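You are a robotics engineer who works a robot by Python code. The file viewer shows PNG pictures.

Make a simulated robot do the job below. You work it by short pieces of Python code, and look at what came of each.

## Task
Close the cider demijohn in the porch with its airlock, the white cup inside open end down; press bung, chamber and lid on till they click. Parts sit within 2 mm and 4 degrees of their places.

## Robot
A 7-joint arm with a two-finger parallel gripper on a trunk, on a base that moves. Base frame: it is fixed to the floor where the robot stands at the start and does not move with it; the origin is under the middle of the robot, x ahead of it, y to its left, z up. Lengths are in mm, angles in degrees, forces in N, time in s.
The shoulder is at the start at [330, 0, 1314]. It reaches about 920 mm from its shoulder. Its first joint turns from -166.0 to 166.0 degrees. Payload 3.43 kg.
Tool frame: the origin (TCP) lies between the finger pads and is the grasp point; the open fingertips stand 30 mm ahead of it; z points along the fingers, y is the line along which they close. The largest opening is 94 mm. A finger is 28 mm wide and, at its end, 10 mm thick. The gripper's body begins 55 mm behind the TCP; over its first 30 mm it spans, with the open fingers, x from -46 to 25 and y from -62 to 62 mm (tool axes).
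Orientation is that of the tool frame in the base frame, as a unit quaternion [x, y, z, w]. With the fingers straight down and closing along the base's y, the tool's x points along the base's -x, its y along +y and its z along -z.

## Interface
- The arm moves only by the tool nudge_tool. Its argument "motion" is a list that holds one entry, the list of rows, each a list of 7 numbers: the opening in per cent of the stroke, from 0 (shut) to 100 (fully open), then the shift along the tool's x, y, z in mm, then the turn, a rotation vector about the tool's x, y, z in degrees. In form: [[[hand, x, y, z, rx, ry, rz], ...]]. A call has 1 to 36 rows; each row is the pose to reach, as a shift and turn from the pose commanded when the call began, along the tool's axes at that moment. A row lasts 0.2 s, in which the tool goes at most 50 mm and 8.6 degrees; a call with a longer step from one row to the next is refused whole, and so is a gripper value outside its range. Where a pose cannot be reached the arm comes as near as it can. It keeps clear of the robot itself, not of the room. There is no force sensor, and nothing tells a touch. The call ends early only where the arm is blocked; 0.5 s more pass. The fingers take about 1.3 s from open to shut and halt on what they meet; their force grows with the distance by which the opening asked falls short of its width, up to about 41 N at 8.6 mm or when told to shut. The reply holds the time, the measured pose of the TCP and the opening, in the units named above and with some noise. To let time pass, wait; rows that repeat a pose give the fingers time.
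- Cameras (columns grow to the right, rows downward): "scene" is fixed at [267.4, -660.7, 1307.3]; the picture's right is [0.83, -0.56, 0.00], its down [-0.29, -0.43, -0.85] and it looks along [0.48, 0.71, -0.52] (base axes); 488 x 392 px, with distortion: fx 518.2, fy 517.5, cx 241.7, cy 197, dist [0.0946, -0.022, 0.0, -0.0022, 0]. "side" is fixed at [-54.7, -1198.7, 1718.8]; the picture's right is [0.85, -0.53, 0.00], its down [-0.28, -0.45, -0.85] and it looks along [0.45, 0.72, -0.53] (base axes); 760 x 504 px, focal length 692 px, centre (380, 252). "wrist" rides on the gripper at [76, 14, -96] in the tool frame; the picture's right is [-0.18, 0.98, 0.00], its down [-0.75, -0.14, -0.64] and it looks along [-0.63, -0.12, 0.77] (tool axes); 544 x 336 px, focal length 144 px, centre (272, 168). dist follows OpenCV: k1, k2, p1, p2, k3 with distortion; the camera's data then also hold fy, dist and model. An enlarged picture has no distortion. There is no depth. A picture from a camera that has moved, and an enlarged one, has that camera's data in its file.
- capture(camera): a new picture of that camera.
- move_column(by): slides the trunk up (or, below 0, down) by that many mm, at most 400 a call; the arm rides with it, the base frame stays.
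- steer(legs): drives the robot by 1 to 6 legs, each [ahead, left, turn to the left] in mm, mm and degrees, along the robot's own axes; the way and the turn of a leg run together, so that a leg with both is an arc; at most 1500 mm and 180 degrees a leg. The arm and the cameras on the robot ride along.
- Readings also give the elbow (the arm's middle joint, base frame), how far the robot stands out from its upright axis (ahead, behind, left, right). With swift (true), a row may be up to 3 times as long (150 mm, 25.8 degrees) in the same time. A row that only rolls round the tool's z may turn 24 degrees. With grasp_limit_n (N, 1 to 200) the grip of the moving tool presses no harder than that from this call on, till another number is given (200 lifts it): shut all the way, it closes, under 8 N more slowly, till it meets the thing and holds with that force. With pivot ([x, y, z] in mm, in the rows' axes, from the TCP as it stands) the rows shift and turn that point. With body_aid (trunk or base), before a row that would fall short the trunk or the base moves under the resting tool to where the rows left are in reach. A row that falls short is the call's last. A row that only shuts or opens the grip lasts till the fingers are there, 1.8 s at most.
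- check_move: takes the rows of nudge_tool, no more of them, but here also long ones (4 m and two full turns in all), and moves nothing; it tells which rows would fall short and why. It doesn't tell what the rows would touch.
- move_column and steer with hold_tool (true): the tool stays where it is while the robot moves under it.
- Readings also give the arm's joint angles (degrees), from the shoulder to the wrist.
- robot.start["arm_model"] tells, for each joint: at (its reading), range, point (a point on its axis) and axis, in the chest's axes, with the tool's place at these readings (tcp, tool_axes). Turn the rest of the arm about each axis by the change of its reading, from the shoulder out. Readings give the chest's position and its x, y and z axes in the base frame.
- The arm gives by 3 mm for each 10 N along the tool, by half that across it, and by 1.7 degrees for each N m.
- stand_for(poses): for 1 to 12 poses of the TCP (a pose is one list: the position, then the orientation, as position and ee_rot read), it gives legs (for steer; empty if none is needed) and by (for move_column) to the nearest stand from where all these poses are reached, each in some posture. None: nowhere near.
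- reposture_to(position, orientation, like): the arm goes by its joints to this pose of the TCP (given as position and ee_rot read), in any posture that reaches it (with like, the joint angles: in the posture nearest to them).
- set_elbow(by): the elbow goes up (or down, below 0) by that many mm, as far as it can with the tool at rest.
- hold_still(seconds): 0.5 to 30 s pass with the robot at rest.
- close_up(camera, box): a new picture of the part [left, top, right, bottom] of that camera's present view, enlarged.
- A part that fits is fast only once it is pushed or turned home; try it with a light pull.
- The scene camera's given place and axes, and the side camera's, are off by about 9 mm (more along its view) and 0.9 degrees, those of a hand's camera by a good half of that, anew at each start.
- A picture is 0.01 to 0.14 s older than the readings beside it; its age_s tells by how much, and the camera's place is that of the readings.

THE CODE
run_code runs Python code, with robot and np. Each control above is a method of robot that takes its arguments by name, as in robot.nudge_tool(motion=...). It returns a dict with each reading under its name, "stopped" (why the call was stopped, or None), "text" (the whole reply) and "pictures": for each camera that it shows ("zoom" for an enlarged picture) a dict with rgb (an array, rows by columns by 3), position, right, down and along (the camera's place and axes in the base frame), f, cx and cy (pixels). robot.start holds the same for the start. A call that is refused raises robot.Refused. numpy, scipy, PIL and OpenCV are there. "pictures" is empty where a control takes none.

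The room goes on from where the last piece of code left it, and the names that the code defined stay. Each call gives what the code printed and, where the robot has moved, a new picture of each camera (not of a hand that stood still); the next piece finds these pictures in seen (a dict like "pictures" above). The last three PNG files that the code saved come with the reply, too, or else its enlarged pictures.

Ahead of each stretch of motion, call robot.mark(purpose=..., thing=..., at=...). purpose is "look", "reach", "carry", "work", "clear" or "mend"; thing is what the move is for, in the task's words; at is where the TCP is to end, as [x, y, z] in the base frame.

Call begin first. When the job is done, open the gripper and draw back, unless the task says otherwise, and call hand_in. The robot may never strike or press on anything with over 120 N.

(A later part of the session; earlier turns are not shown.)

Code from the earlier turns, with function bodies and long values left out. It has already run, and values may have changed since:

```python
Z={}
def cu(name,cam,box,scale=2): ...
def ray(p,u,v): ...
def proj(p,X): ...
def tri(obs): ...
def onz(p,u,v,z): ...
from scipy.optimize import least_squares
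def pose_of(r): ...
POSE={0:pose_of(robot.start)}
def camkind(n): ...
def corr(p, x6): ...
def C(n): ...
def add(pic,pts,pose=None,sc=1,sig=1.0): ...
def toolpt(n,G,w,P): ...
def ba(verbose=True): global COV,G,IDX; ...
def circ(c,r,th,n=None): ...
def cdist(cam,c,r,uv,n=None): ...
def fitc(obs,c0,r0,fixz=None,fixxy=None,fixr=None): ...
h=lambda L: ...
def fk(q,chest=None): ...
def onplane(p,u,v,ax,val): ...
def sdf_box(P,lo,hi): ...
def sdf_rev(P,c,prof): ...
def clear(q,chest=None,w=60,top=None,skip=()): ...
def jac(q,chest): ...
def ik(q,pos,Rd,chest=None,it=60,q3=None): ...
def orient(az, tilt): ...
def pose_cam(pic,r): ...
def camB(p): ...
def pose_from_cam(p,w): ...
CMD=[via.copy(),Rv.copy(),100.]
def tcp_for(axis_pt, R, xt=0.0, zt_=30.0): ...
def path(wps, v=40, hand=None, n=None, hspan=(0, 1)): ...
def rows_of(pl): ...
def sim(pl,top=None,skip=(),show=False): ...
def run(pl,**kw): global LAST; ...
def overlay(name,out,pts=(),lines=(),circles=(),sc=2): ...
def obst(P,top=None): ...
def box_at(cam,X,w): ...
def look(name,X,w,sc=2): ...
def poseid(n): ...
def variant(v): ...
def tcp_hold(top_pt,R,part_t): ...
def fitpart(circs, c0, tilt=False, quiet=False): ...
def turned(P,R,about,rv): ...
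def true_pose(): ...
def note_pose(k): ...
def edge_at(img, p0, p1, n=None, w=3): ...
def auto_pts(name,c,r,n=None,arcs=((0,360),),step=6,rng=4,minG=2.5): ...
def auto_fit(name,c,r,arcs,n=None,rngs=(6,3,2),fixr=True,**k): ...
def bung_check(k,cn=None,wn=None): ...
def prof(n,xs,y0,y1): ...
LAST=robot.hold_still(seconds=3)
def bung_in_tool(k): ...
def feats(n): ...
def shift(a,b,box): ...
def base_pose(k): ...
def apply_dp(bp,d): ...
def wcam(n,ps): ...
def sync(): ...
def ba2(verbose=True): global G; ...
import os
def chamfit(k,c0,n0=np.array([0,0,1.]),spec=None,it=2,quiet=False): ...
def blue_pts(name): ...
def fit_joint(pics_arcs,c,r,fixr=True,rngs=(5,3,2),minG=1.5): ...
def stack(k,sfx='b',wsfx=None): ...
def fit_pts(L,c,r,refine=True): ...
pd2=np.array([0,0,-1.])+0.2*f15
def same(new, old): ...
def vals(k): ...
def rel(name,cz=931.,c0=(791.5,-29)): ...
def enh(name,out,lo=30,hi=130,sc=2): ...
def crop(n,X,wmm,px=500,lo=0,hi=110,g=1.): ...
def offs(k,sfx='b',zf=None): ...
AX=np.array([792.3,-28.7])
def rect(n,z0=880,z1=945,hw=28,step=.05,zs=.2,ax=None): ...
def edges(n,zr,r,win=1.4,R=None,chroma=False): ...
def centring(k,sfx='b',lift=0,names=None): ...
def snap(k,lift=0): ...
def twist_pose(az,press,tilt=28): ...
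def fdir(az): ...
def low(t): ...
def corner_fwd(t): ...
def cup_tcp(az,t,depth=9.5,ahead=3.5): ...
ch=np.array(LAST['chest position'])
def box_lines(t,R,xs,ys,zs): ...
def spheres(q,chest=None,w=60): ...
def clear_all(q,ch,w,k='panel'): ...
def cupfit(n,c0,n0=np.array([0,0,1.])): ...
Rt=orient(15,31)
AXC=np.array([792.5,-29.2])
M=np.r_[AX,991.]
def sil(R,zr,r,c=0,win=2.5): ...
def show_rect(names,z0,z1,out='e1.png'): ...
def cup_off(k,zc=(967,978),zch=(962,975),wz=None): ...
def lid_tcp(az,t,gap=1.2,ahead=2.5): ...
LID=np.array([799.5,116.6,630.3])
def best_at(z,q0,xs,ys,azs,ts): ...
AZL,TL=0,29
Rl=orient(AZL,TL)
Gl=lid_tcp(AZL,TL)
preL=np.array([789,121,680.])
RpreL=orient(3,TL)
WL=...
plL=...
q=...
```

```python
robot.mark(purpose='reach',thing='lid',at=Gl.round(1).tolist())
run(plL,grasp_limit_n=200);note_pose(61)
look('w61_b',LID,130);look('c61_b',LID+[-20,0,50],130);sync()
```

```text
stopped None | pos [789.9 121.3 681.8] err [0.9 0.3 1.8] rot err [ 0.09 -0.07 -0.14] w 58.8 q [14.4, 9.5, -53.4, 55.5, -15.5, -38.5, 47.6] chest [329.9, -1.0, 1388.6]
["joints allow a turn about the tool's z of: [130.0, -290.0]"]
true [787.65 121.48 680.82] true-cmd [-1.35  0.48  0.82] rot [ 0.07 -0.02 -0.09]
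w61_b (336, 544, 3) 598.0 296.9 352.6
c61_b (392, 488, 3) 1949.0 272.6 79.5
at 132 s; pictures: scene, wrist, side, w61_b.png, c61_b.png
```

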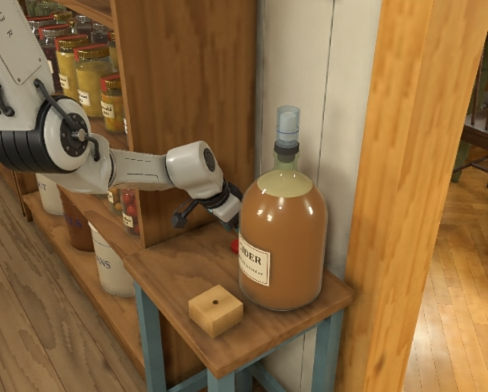

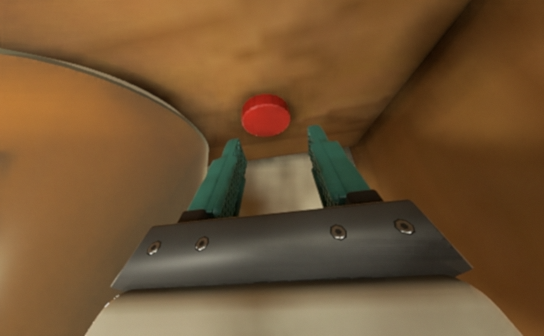

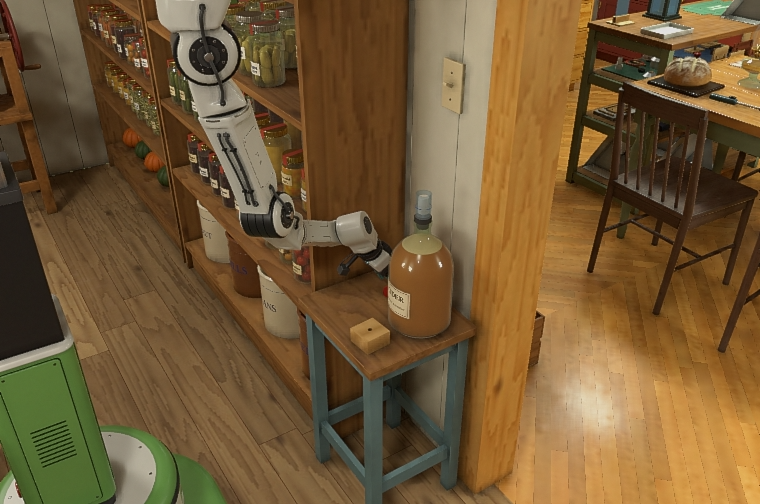

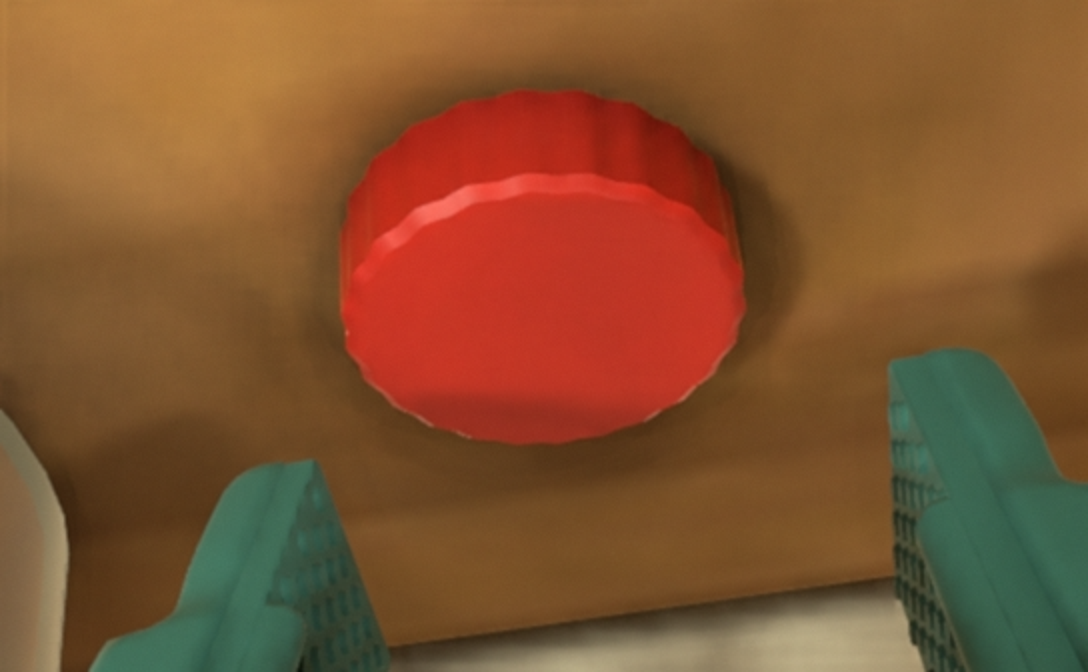

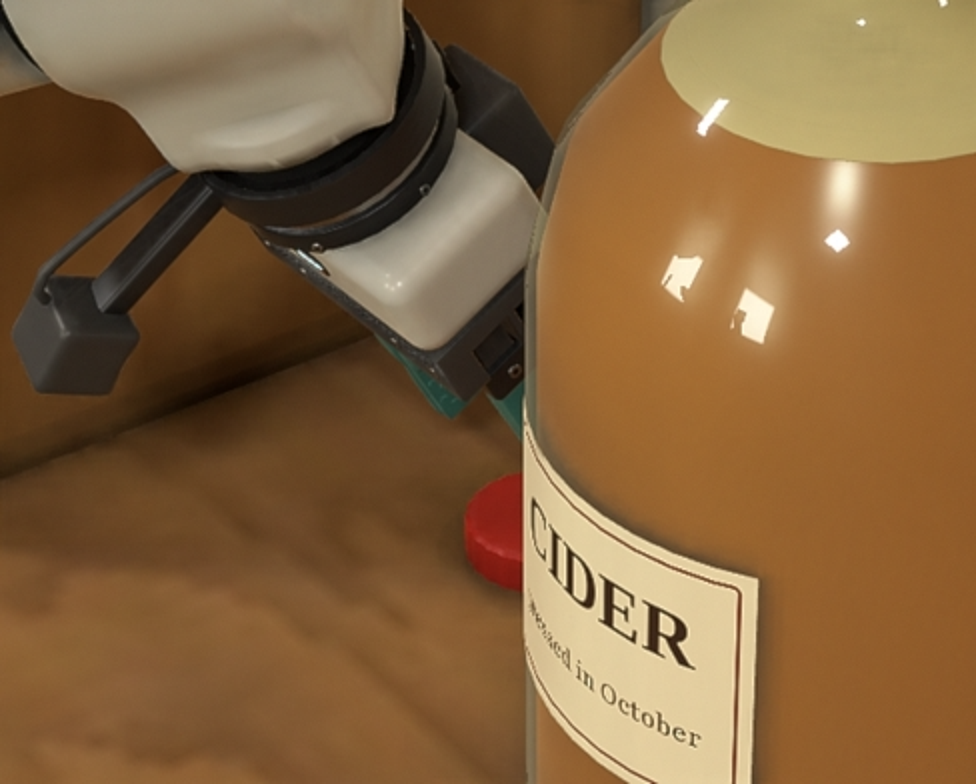

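```python
t,R,_=POSE[61]
for zt in (619.3,):
    b=auto_fit('w61_b',[799.5,116.6,zt],22.7,[(-85,85)],rngs=(10,6,4),fixr=False,minG=1.5,step=3);print('bottom',b)
for zt in (629.0,630.3,631.5):
    a=auto_fit('w61_b',[799.5,116.6,zt],22.3,[(95,265)],rngs=(10,6,4),fixr=False,minG=1.5,step=3);print('top far',a)
a2=auto_fit('w61_b',[b[0][0],b[0][1],629.3],22.7,[(-70,70)],rngs=(4,3),fixr=True,minG=1.,step=3);print('top near',a2)
print(t,CMD[0]);print('lid - TCP',(b[0]-t).round(2))
overlay('w61_b','o1',circles=[(b[0],b[1]),(b[0]+[0,0,10],b[1]),(b[0]+[0,0,11.2],b[1]-1.2)])
```

```text
bottom (array([800.33, 116.59, 619.3 ]), np.float64(23.2711082817873), 57, np.float64(0.4510293700618858))
top far (array([801.88, 116.45, 629.  ]), np.float64(23.181899071621288), 57, np.float64(0.3798545563339917))
top far (array([800.27, 116.59, 630.3 ]), np.float64(22.85660186198235), 57, np.float64(0.38923244107187793))
top far (array([798.79, 116.72, 631.5 ]), np.float64(22.556596775583444), 57, np.float64(0.3758431951655804))
top near (array([800.57, 116.59, 629.3 ]), np.float64(22.700007052059146), 45, np.float64(0.56809067585405))
[788.78 121.39 681.31] [789. 121. 680.]
lid - TCP [ 11.55  -4.8  -62.01]
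at 132 s; pictures: o1.png
```

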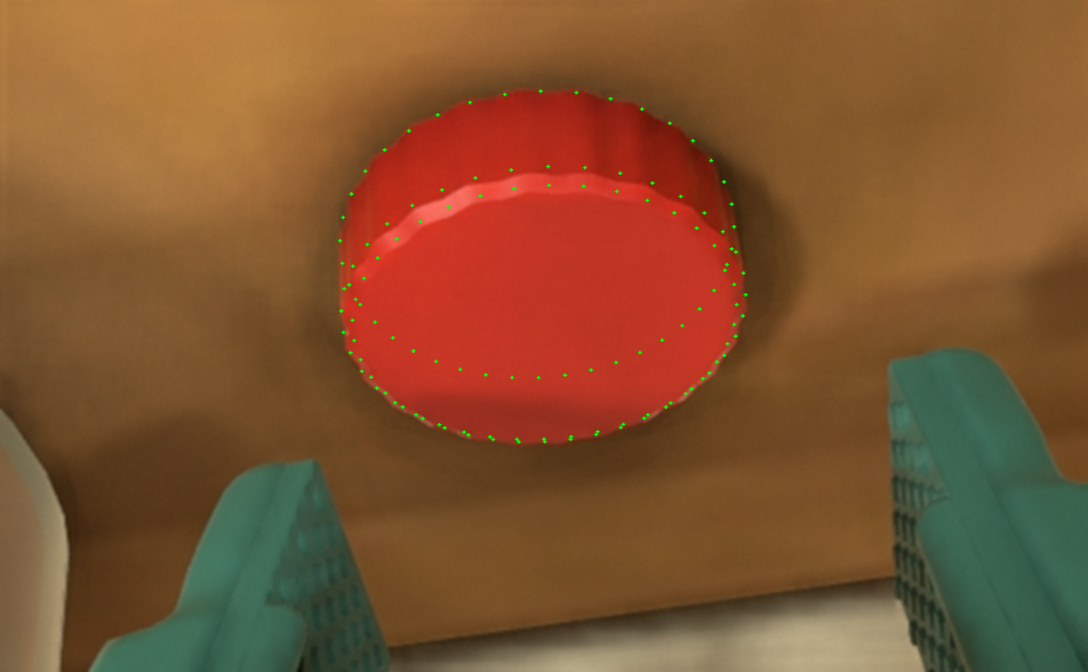

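```python
Gl=np.array([794.9,116.4,653.5])
pl=path([(Gl,Rl)],v=11,hand=60)
run(pl+[(Gl,Rl,0.)]);note_pose(62)
look('w62_b',LID,130);sync()
```

```text
stopped None | pos [795.  116.3 653.8] err [ 0.1 -0.1  0.3] rot err [-0.06 -0.18  0.22] w 44.1 q [7.3, 14.7, -53.6, 42.4, -17.6, -32.1, 60.8] chest [329.9, -1.0, 1388.6]
["joints allow a turn about the tool's z of: [120.0, -300.0]"]
true [793.95 116.23 652.98] true-cmd [-0.95 -0.17 -0.52] rot [-0.05 -0.09  0.09]
w62_b (336, 544, 3) 598.0 263.7 265.5
at 134 s; pictures: scene, wrist, side, w62_b.png
```

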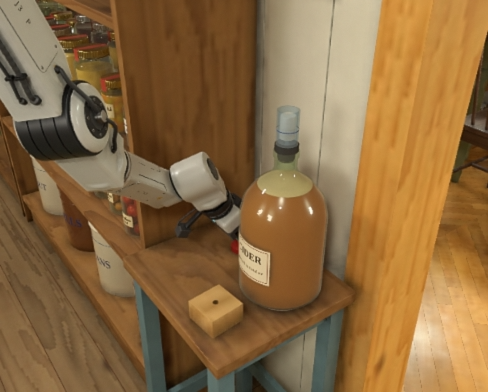

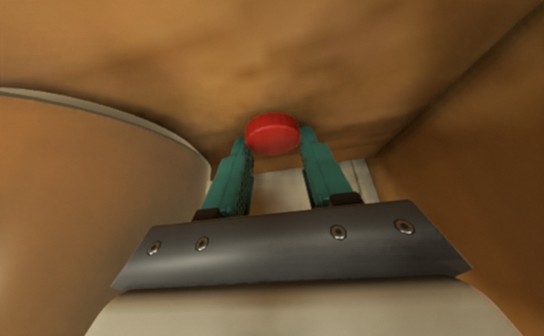

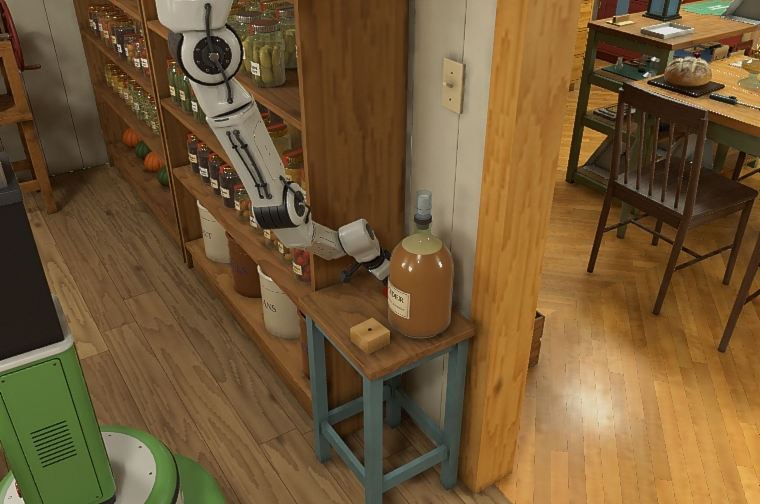

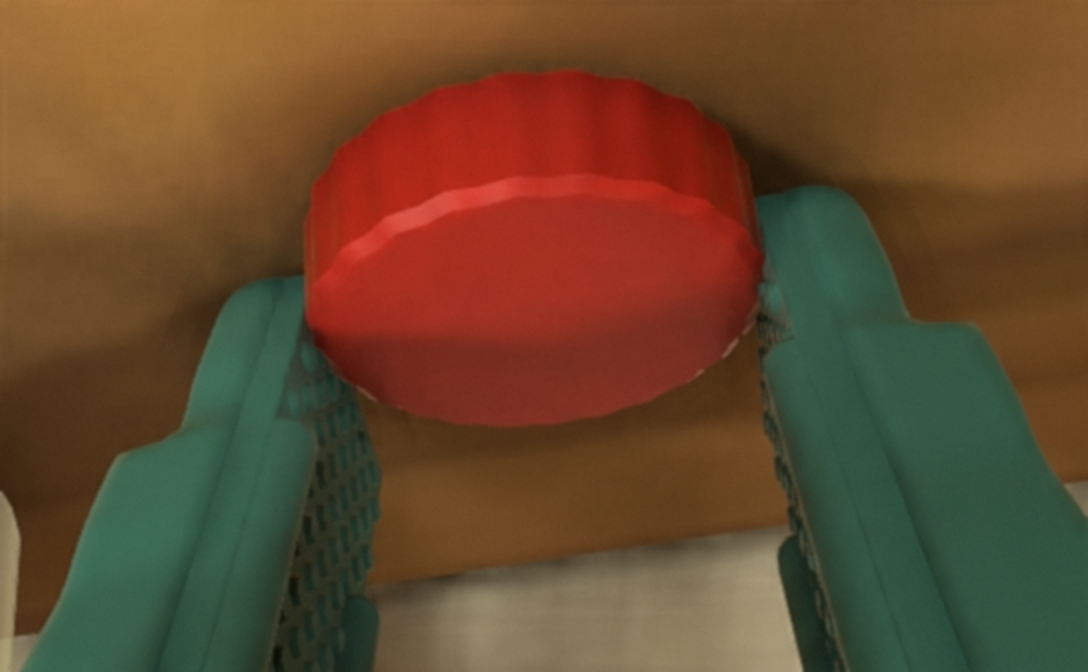

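```python
t,R,_=POSE[62]
def lidfit(n,c0,n0=np.array([0,0,1.]),r=23.0):
    c=np.array(c0,float);nn=n0
    for rg in (10,5,3):
        circs={'bot':(0,r,[(n,auto_pts(n,c,r,nn,[(-75,75)],rng=rg,minG=1.5,step=2.5))],1,.01),
               'top':(11.3,r-.4,[(n,auto_pts(n,c+nn*11.3,r-.4,nn,[(105,255)],rng=rg,minG=1.5,step=2.5))],.3,.01)}
        c,nn,d=fitpart(circs,c,tilt=True,quiet=rg!=3)
    return c,nn
lc,ln=lidfit('w62_b',[799.6,116.4,619.5])
LID_T=R.T@(lc-t);print(lc-t,LID_T)
overlay('w62_b','o1',circles=[(lc,23,ln),(lc+ln*11.3,22.6,ln)])
RtL=orient(15,TL);TlL=np.r_[AXC,991.3+7]-RtL@LID_T;print(TlL)
plB=path([(np.array([789,121,684.]),orient(3,TL)),(np.array([771,124.5,724.]),orient(13,TL)),(np.array([757,124,782.]),orient(21,TL)),(np.array([754,113,880.]),orient(23,TL)),(np.array([765,62,1015.]),orient(20,TL)),(np.array([782,2,1048.]),orient(16,TL)),(TlL,RtL)],v=32)
sim(plB,skip=('cham','table'))
q=np.array(LAST['joint angles'])
for p,R_,h_ in plB:
    q,e=ik(q,p,R_,ch);cb=p+R_@LID_T;print(p.round(),'panel',clear_all(q,ch,44),'demi',clear_all(q,ch,44,'demi'),'lid',round(float(obst(circ(cb,23,np.linspace(0,6.3,24)))['demi'].min())))
```

```text
c [798.62 116.3  618.88] sd [0.32 0.05 0.35] tilt deg [-0.49 -0.19] {'bot': (0.0, 23.0), 'top': (11.21, 22.6)} rms 0.61
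[  4.14   0.04 -34.51] [13.18  0.06 32.16]
[ 788.6   -30.31 1032.82]
18 rows; end q [  35.    8.  -40.  125.   10. -102.   -5.] {'panel': (18, 'wrist', 2), 'wall': (110, 'fing', 0), 'demi': (13, 'body', 0)}
every row is in reach
[794. 118. 661.] panel {'fore': 34, 'wrist': 30} demi {'flange': 27, 'fing': 24, 'body': 13, 'motor': 32} lid 39
[789. 121. 683.] panel {'fore': 27, 'wrist': 20} demi {'flange': 30, 'fing': 27, 'body': 16, 'motor': 36} lid 43
[777. 124. 710.] panel {'fore': 25, 'wrist': 17} demi {'flange': 35, 'fing': 31, 'body': 19, 'motor': 40} lid 47
[766. 124. 738.] panel {'fore': 28, 'wrist': 20} demi {'flange': 43, 'fing': 32, 'body': 23} lid 49
[759. 124. 769.] panel {'fore': 32, 'wrist': 25} demi {'fing': 33, 'body': 29} lid 50
[756. 123. 799.] panel {'fore': 36, 'wrist': 29} demi {'fing': 33, 'body': 37} lid 50
[755. 120. 830.] panel {'fore': 39, 'wrist': 32} demi {'fing': 38} lid 48
[754. 116. 861.] panel {'fore': 44, 'wrist': 37} demi {} lid 51
[754. 111. 891.] panel {'wrist': 43} demi {} lid 59
[755. 104. 923.] panel {} demi {} lid 70
[757.  94. 955.] panel {} demi {} lid 81
[760.  82. 984.] panel {} demi {} lid 68
[ 764.   67. 1008.] panel {} demi {'fing': 38} lid 53
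[ 769.   48. 1028.] panel {} demi {'fing': 30} lid 33
[ 777.   20. 1044.] panel {} demi {'fing': 38} lid 18
[ 784.   -8. 1046.] panel {} demi {'fing': 40} lid 20
[ 788.  -25. 1037.] panel {} demi {'fing': 31} lid 11
[ 789.  -30. 1033.] panel {} demi {'fing': 28} lid 6
at 134 s; pictures: scene, wrist, side, o1.png
```

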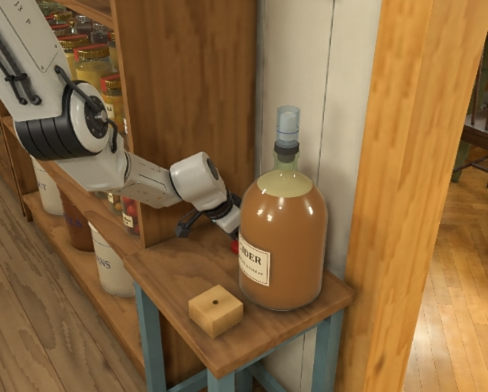

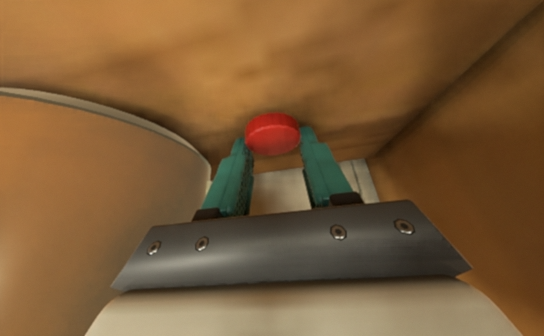

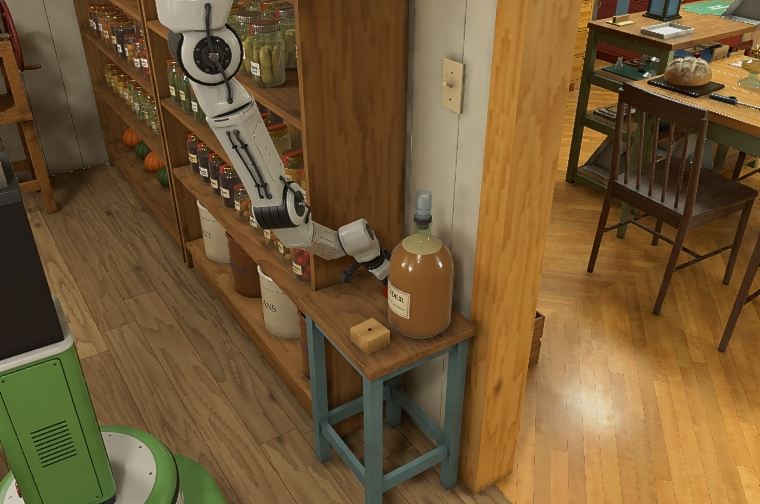

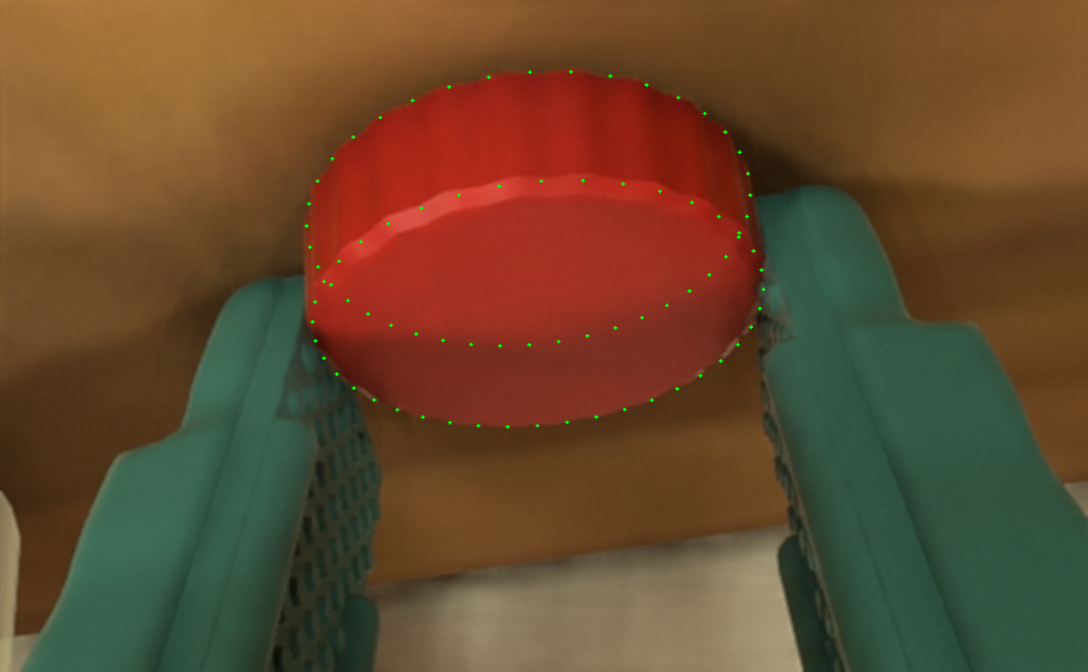

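```python
robot.mark(purpose='carry',thing='lid',at=(TlL-[0,0,15]).round(1).tolist())
run(plB);note_pose(63)
look('c63_b',M+[0,0,0],70);look('w63_b',M+[0,0,5],120);look('s63_b',M+[0,0,0],70);sync()
os.remove('s63_b.png')
show_rect(['c63_b','s63_b','w63_b'],950,1025)
```

```text
stopped None | pos [ 788.4  -30.2 1031.9] err [-0.2  0.1 -0.9] rot err [0.05 0.15 0.33] w 44.2 q [34.8, 8.4, -38.7, 125.1, 10.5, -102.7, -5.3] chest [330.9, 0.5, 1389.1]
["joints allow a turn about the tool's z of: [180.0, -170.0]"]
true [ 788.53  -31.18 1031.52] true-cmd [-0.06 -0.87 -1.29] rot [0.13 0.26 0.2 ]
c63_b (392, 488, 3) 3624.0 -79.4 802.6
w63_b (336, 544, 3) 653.5 262.9 335.7
s63_b (504, 760, 3) 7424.5 -91.8 879.3
at 138 s; pictures: scene, wrist, side, c63_b.png, w63_b.png, e1.png
```

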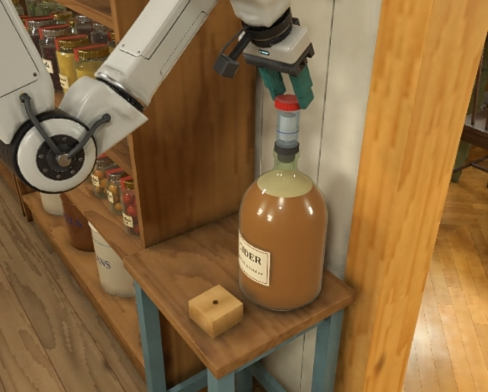

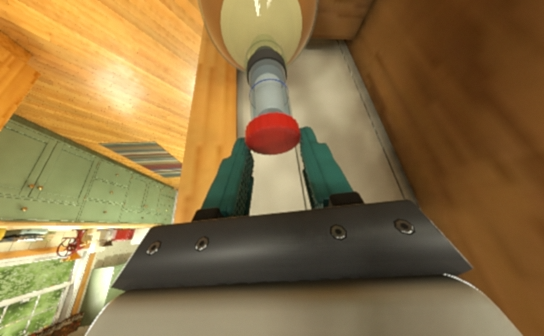

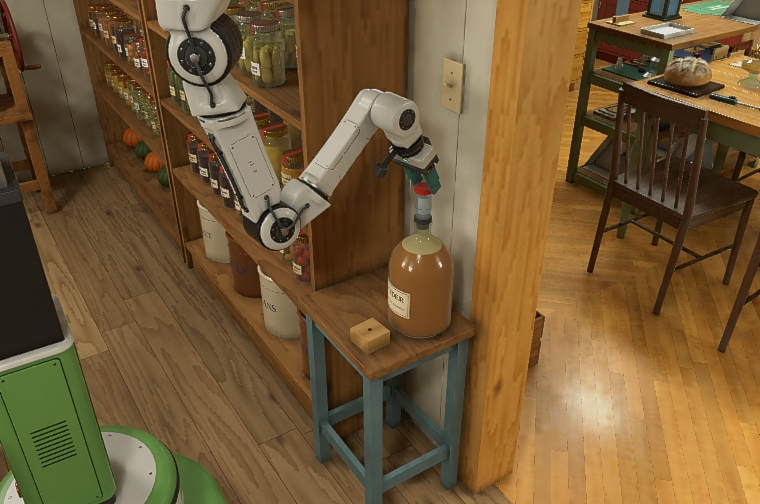

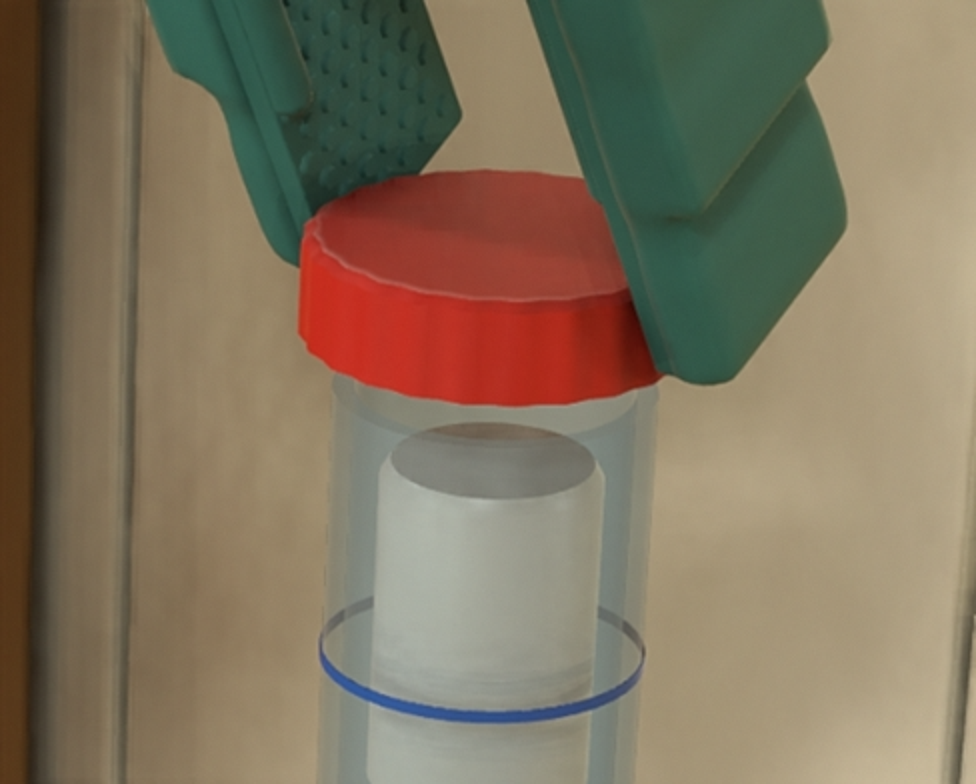

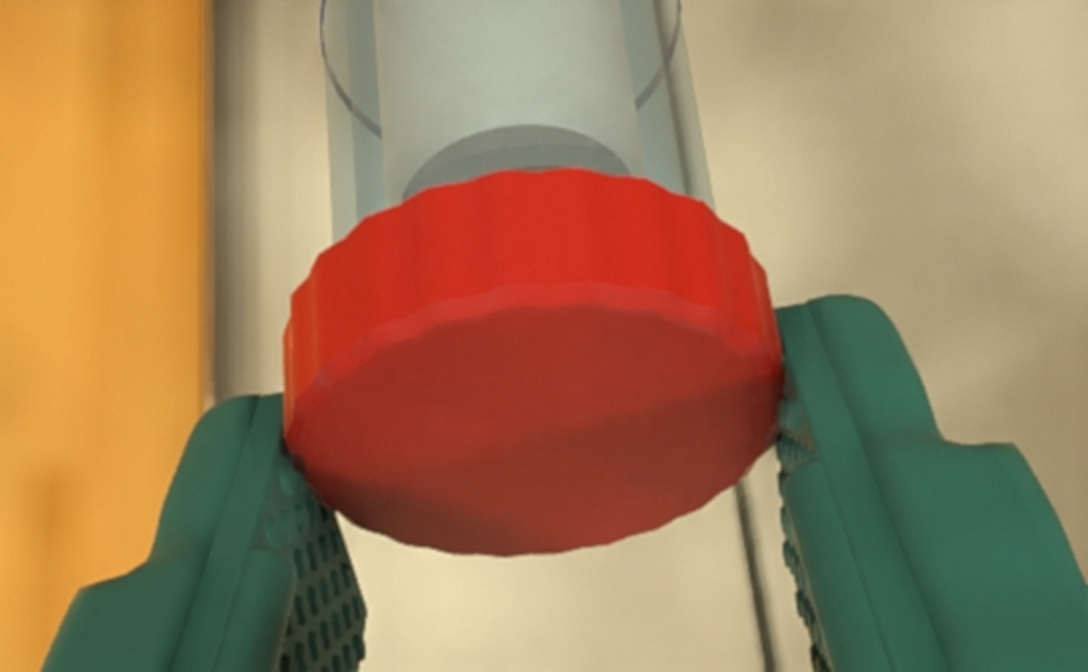

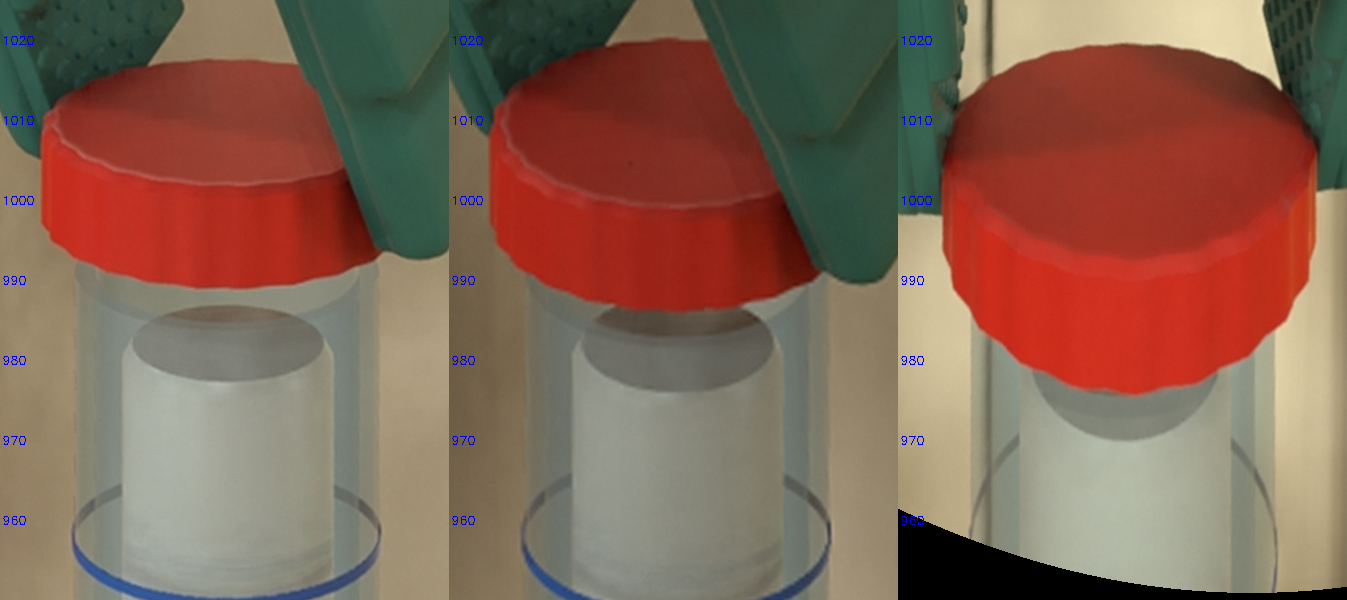

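```python
def lid_off(k,zb,arcs_c=((-88,45),),quiet=False):
    # lid's place against the chamber; the wrist view gives only the sideways part
    cams=[f'c{k}_b',f's{k}_b'];c=np.array([792.3,-28.9,zb]);nn=np.array([0,0,1.])
    A=[];b=[];zs=[]
    for n in cams:
        cc=c.copy();cam=C(n)
        for rg in (8,4,3):
            u1=auto_pts(n,cc,23.0,None,arcs_c,rng=rg,minG=3,step=2.5);u2=auto_pts(n,cc+[0,0,11.3],22.6,None,[(172,268)],rng=rg,minG=3,step=2.5)
            f_=lambda x:np.r_[cdist(cam,np.r_[x[:2],cc[2]],23.0,u1),cdist(cam,np.r_[x[:2],cc[2]+11.3],22.6,u2)]
            s=least_squares(f_,cc[:2],loss='soft_l1',jac='3-point');cc[:2]=s.x
        R_=rect(n,925,1020);l_=R_[3];ref=0.3 if n[0]=='c' else 0.4
        v_=np.array([-l_[1],l_[0]]);lat=(cc[:2]-AX)@l_-ref;A.append(l_);b.append(lat)
        el=np.arctan2(cam['position'][2]-zb,R_[4]);zs.append(zb+((cc[:2]-AX)@v_)*np.tan(el))
        print(n,'lat',round(lat,2),'z bottom if on axis',round(zs[-1],2),'left edge',sil(R_,(zb+2,zb+9),23.2,win=1.5))
    n=f'w{k}_b';R_=rect(n,925,1020);a=sil(R_,(964,972),19.05,win=2.);c_=sil(R_,(zb,zb+8),23.3,c=a[0],win=2.2)
    print(n,'cham',a,'lid',c_,'off',round(c_[0]-a[0],2));A.append(R_[3]);b.append(c_[0]-a[0])
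    xy=np.linalg.lstsq(np.array(A),np.array(b),rcond=None)[0];print('lid - chamber',xy.round(2));return xy
lid_off(63,997.5)
lc,ln=lidfit('w63_b',[792.5,-29.5,997.5]);t,R,_=POSE[63];print(R.T@(lc-t),LID_T)
look('w63_c',M+[0,0,-25],120);sync()
bp=blue_pts('w63_c');cam=C('w63_c');s=least_squares(lambda x:cdist(cam,x,19.35,bp),[792,-29,958.],loss='cauchy',jac='3-point');print('blue',s.x.round(2))
print(fit_joint([('w63_c',[(-85,85)])],[792.3,-29,931],19.05,True,rngs=(8,4,2),minG=1))
```

```text
c63_b lat -0.19 z bottom if on axis 998.13 left edge (np.float64(0.78), np.float64(23.65))
s63_b lat -0.25 z bottom if on axis 997.89 left edge (np.float64(-0.54), np.float64(22.46))
w63_b cham (np.float64(0.05), np.float64(19.04)) lid (np.float64(0.78), np.float64(23.37)) off 0.73
lid - chamber [-0.99 -0.92]
c [792.78 -29.44 996.85] sd [0.33 0.07 0.4 ] tilt deg [-0.41 -0.18] {'bot': (0.0, 23.0), 'top': (11.07, 22.6)} rms 0.63
[12.87 -0.02 32.71] [13.18  0.06 32.16]
w63_c (336, 544, 3) 653.5 276.5 453.6
blue [793.39 -28.55 956.22]
(array([792.67, -28.68, 930.12]), np.float64(19.05), [10], 0.06)
at 138 s; pictures: w63_c.png
```

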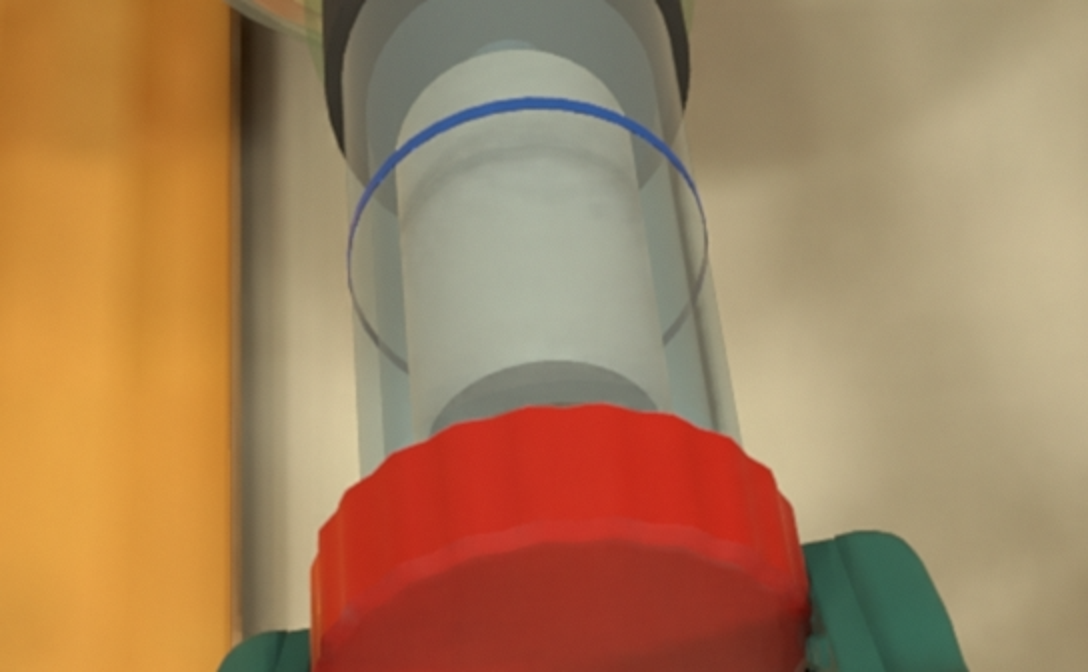

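```python
P0=CMD[0].copy();Pn=P0+[0.6,0.9,-9.5]
run([(P0+[0.5,0.8,-2],RtL,0.),(P0+[0.6,0.9,-5],RtL,0.),(P0+[0.6,0.9,-7.7],RtL,0.),(Pn,RtL,0.)]);note_pose(64)
BOXL={'c':box_at('scene',M+[0,0,-5],70),'s':box_at('side',M+[0,0,-5],70),'w':box_at('wrist',M+[0,0,-12],130)}
def lsnap(k,zb,show=True):
    for cam,p in (('scene','c'),('wrist','w'),('side','s')):
        Z[f'{p}{k}_b']=robot.close_up(camera=cam,box=BOXL[p])['pictures']['zoom']
    sync();xy=lid_off(k,zb);show_rect([f'c{k}_b',f's{k}_b',f'w{k}_b'],945,1020);return xy
lsnap(64,988.3)
```

```text
stopped None | pos [ 789.4  -27.7 1024.3] err [0.2 1.7 1. ] rot err [0.09 0.04 0.22] w 44.2 q [34.7, 7.7, -38.7, 124.0, 10.0, -101.1, -5.9] chest [330.9, 0.5, 1389.1]
["joints allow a turn about the tool's z of: [180.0, -170.0]"]
true [ 788.05  -29.04 1023.39] true-cmd [-1.14  0.37  0.07] rot [0.03 0.11 0.22]
c64_b lat 0.13 z bottom if on axis 989.48 left edge (np.float64(0.47), np.float64(22.98))
s64_b lat 0.23 z bottom if on axis 989.46 left edge (np.float64(0.34), np.float64(22.8))
w64_b cham (np.float64(-1.09), np.float64(19.2)) lid (np.float64(-1.36), np.float64(23.16)) off -0.27
lid - chamber [0.51 0.36]
at 140 s; pictures: scene, wrist, side, e1.png
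```

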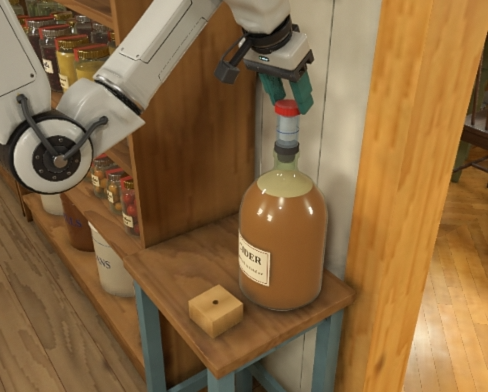

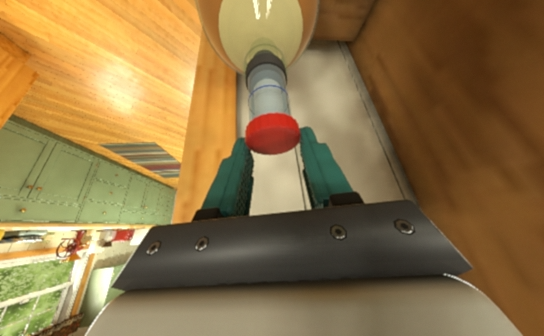

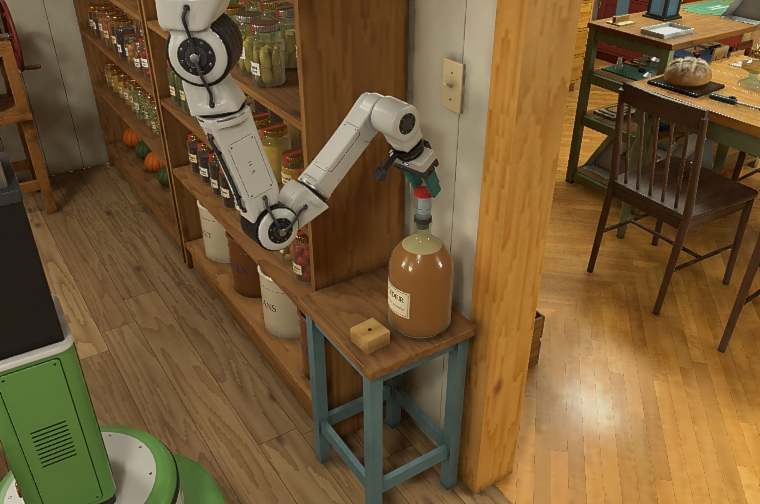

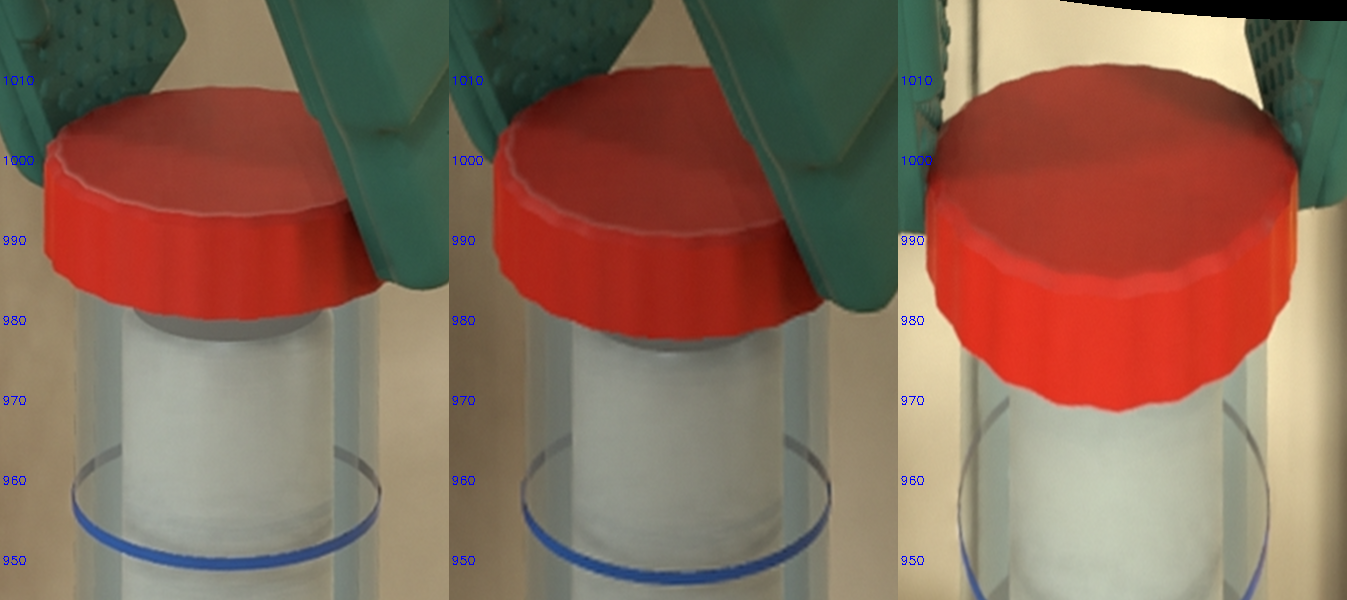

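```python
P0=CMD[0].copy();PsL=P0+[-0.4,-0.3,-7.0]
pl=[(P0+[-0.3,-0.25,-2],RtL,0.),(P0+[-0.4,-0.3,-4.5],RtL,0.),(PsL,RtL,0.)]+[(PsL+pd2*s,RtL,0.) for s in (2,4,6,8)]
robot.mark(purpose='work',thing='lid',at=PsL.round(1).tolist())
run(pl);note_pose(65);lsnap(65,982.5)
```

```text
stopped None | pos [ 788.9  -30.  1017.8] err [-1.4 -0.7  9.5] rot err [-0.04 -0.45  0.05] w 44.2 q [34.8, 6.8, -38.4, 123.4, 9.5, -99.5, -6.6] chest [329.8, 0.3, 1388.6]
["joints allow a turn about the tool's z of: [180.0, -170.0]"]
true [ 787.52  -29.99 1017.61] true-cmd [-2.82 -0.7   9.29] rot [ 0.16 -0.45  0.13]
c65_b lat 0.13 z bottom if on axis 983.51 left edge (np.float64(0.85), np.float64(23.36))
s65_b lat 0.2 z bottom if on axis 983.43 left edge (np.float64(-0.01), np.float64(22.52))
w65_b cham (np.float64(0.17), np.float64(19.2)) lid (np.float64(0.21), np.float64(23.29)) off 0.04
lid - chamber [ 0.21 -0.  ]
at 141 s; pictures: scene, wrist, side, e1.png
```

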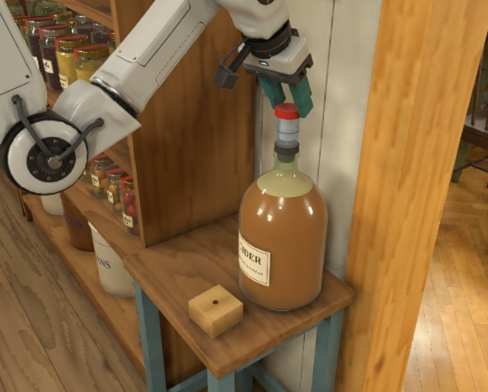

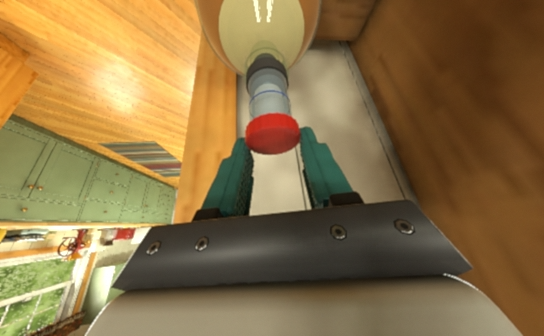

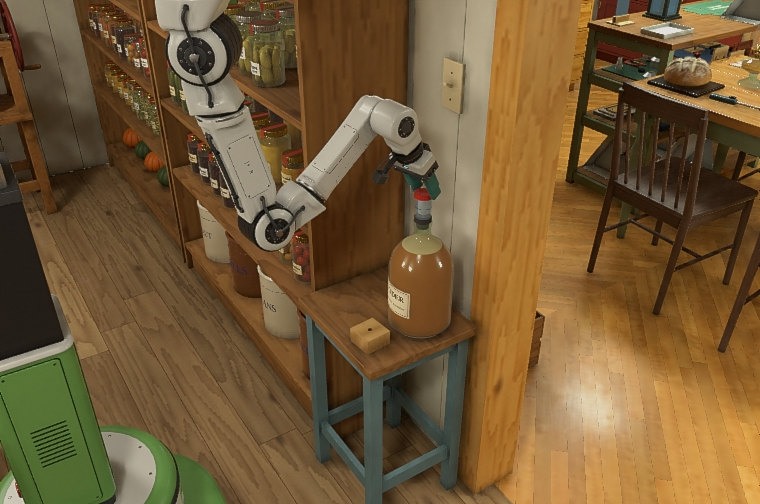

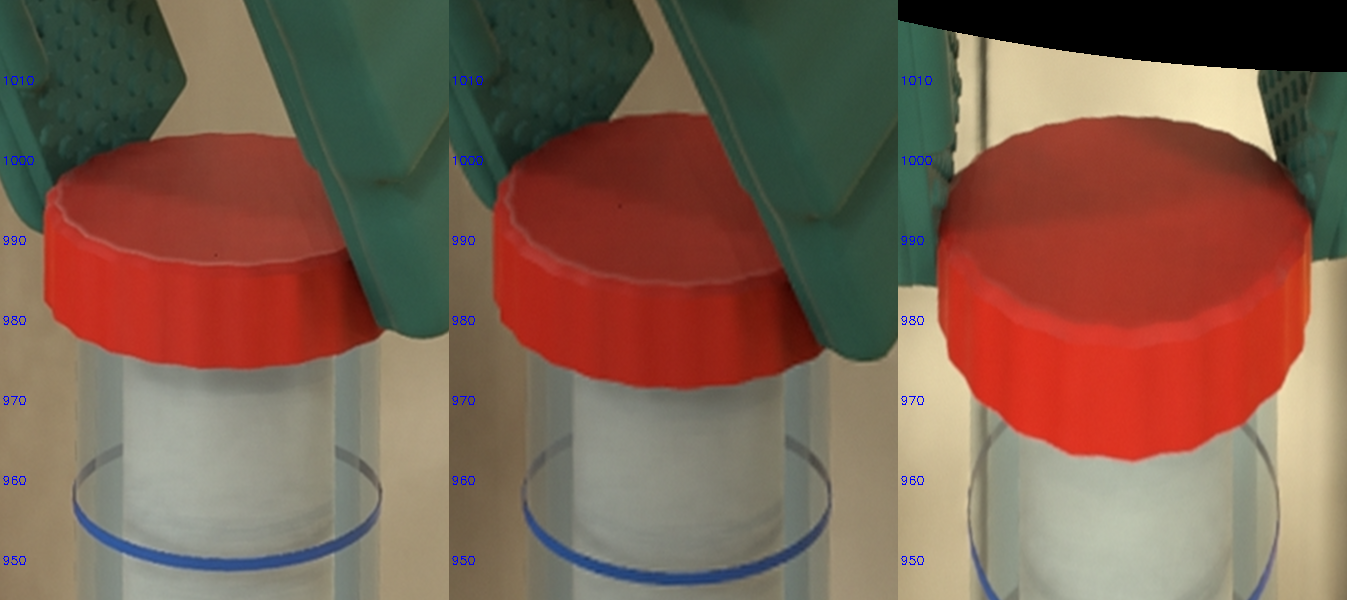

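```python
Pz=PsL+[0,0,1.3]
pl=[(PsL+pd2*s,RtL,0.) for s in (5,2)]+[(PsL+[0,0,0.3],RtL,0.),(Pz+[0,0,0.6],RtL,0.),(Pz+[0,0,2.1],RtL,0.)]
robot.mark(purpose='work',thing='lid',at=(Pz+[0,0,2]).round(1).tolist())
run(pl);note_pose(66);lsnap(66,983.4)
```

```text
stopped None | pos [ 789.1  -29.9 1017.9] err [ 0.3 -0.2 -1.8] rot err [ 0.03 -0.08  0.07] w 43.9 q [34.6, 7.0, -38.4, 123.5, 9.6, -100.1, -6.4] chest [331.0, 0.1, 1388.1]
["joints allow a turn about the tool's z of: [180.0, -170.0]"]
true [ 788.03  -29.85 1018.13] true-cmd [-0.77 -0.14 -1.59] rot [0.03 0.03 0.16]
c66_b lat 0.18 z bottom if on axis 983.6 left edge (np.float64(0.57), np.float64(23.12))
s66_b lat 0.22 z bottom if on axis 983.51 left edge (np.float64(-0.14), np.float64(22.42))
w66_b cham (np.float64(0.07), np.float64(19.17)) lid (np.float64(0.05), np.float64(23.29)) off -0.02
lid - chamber [0.3  0.07]
at 142 s; pictures: scene, wrist, side, e1.png
```

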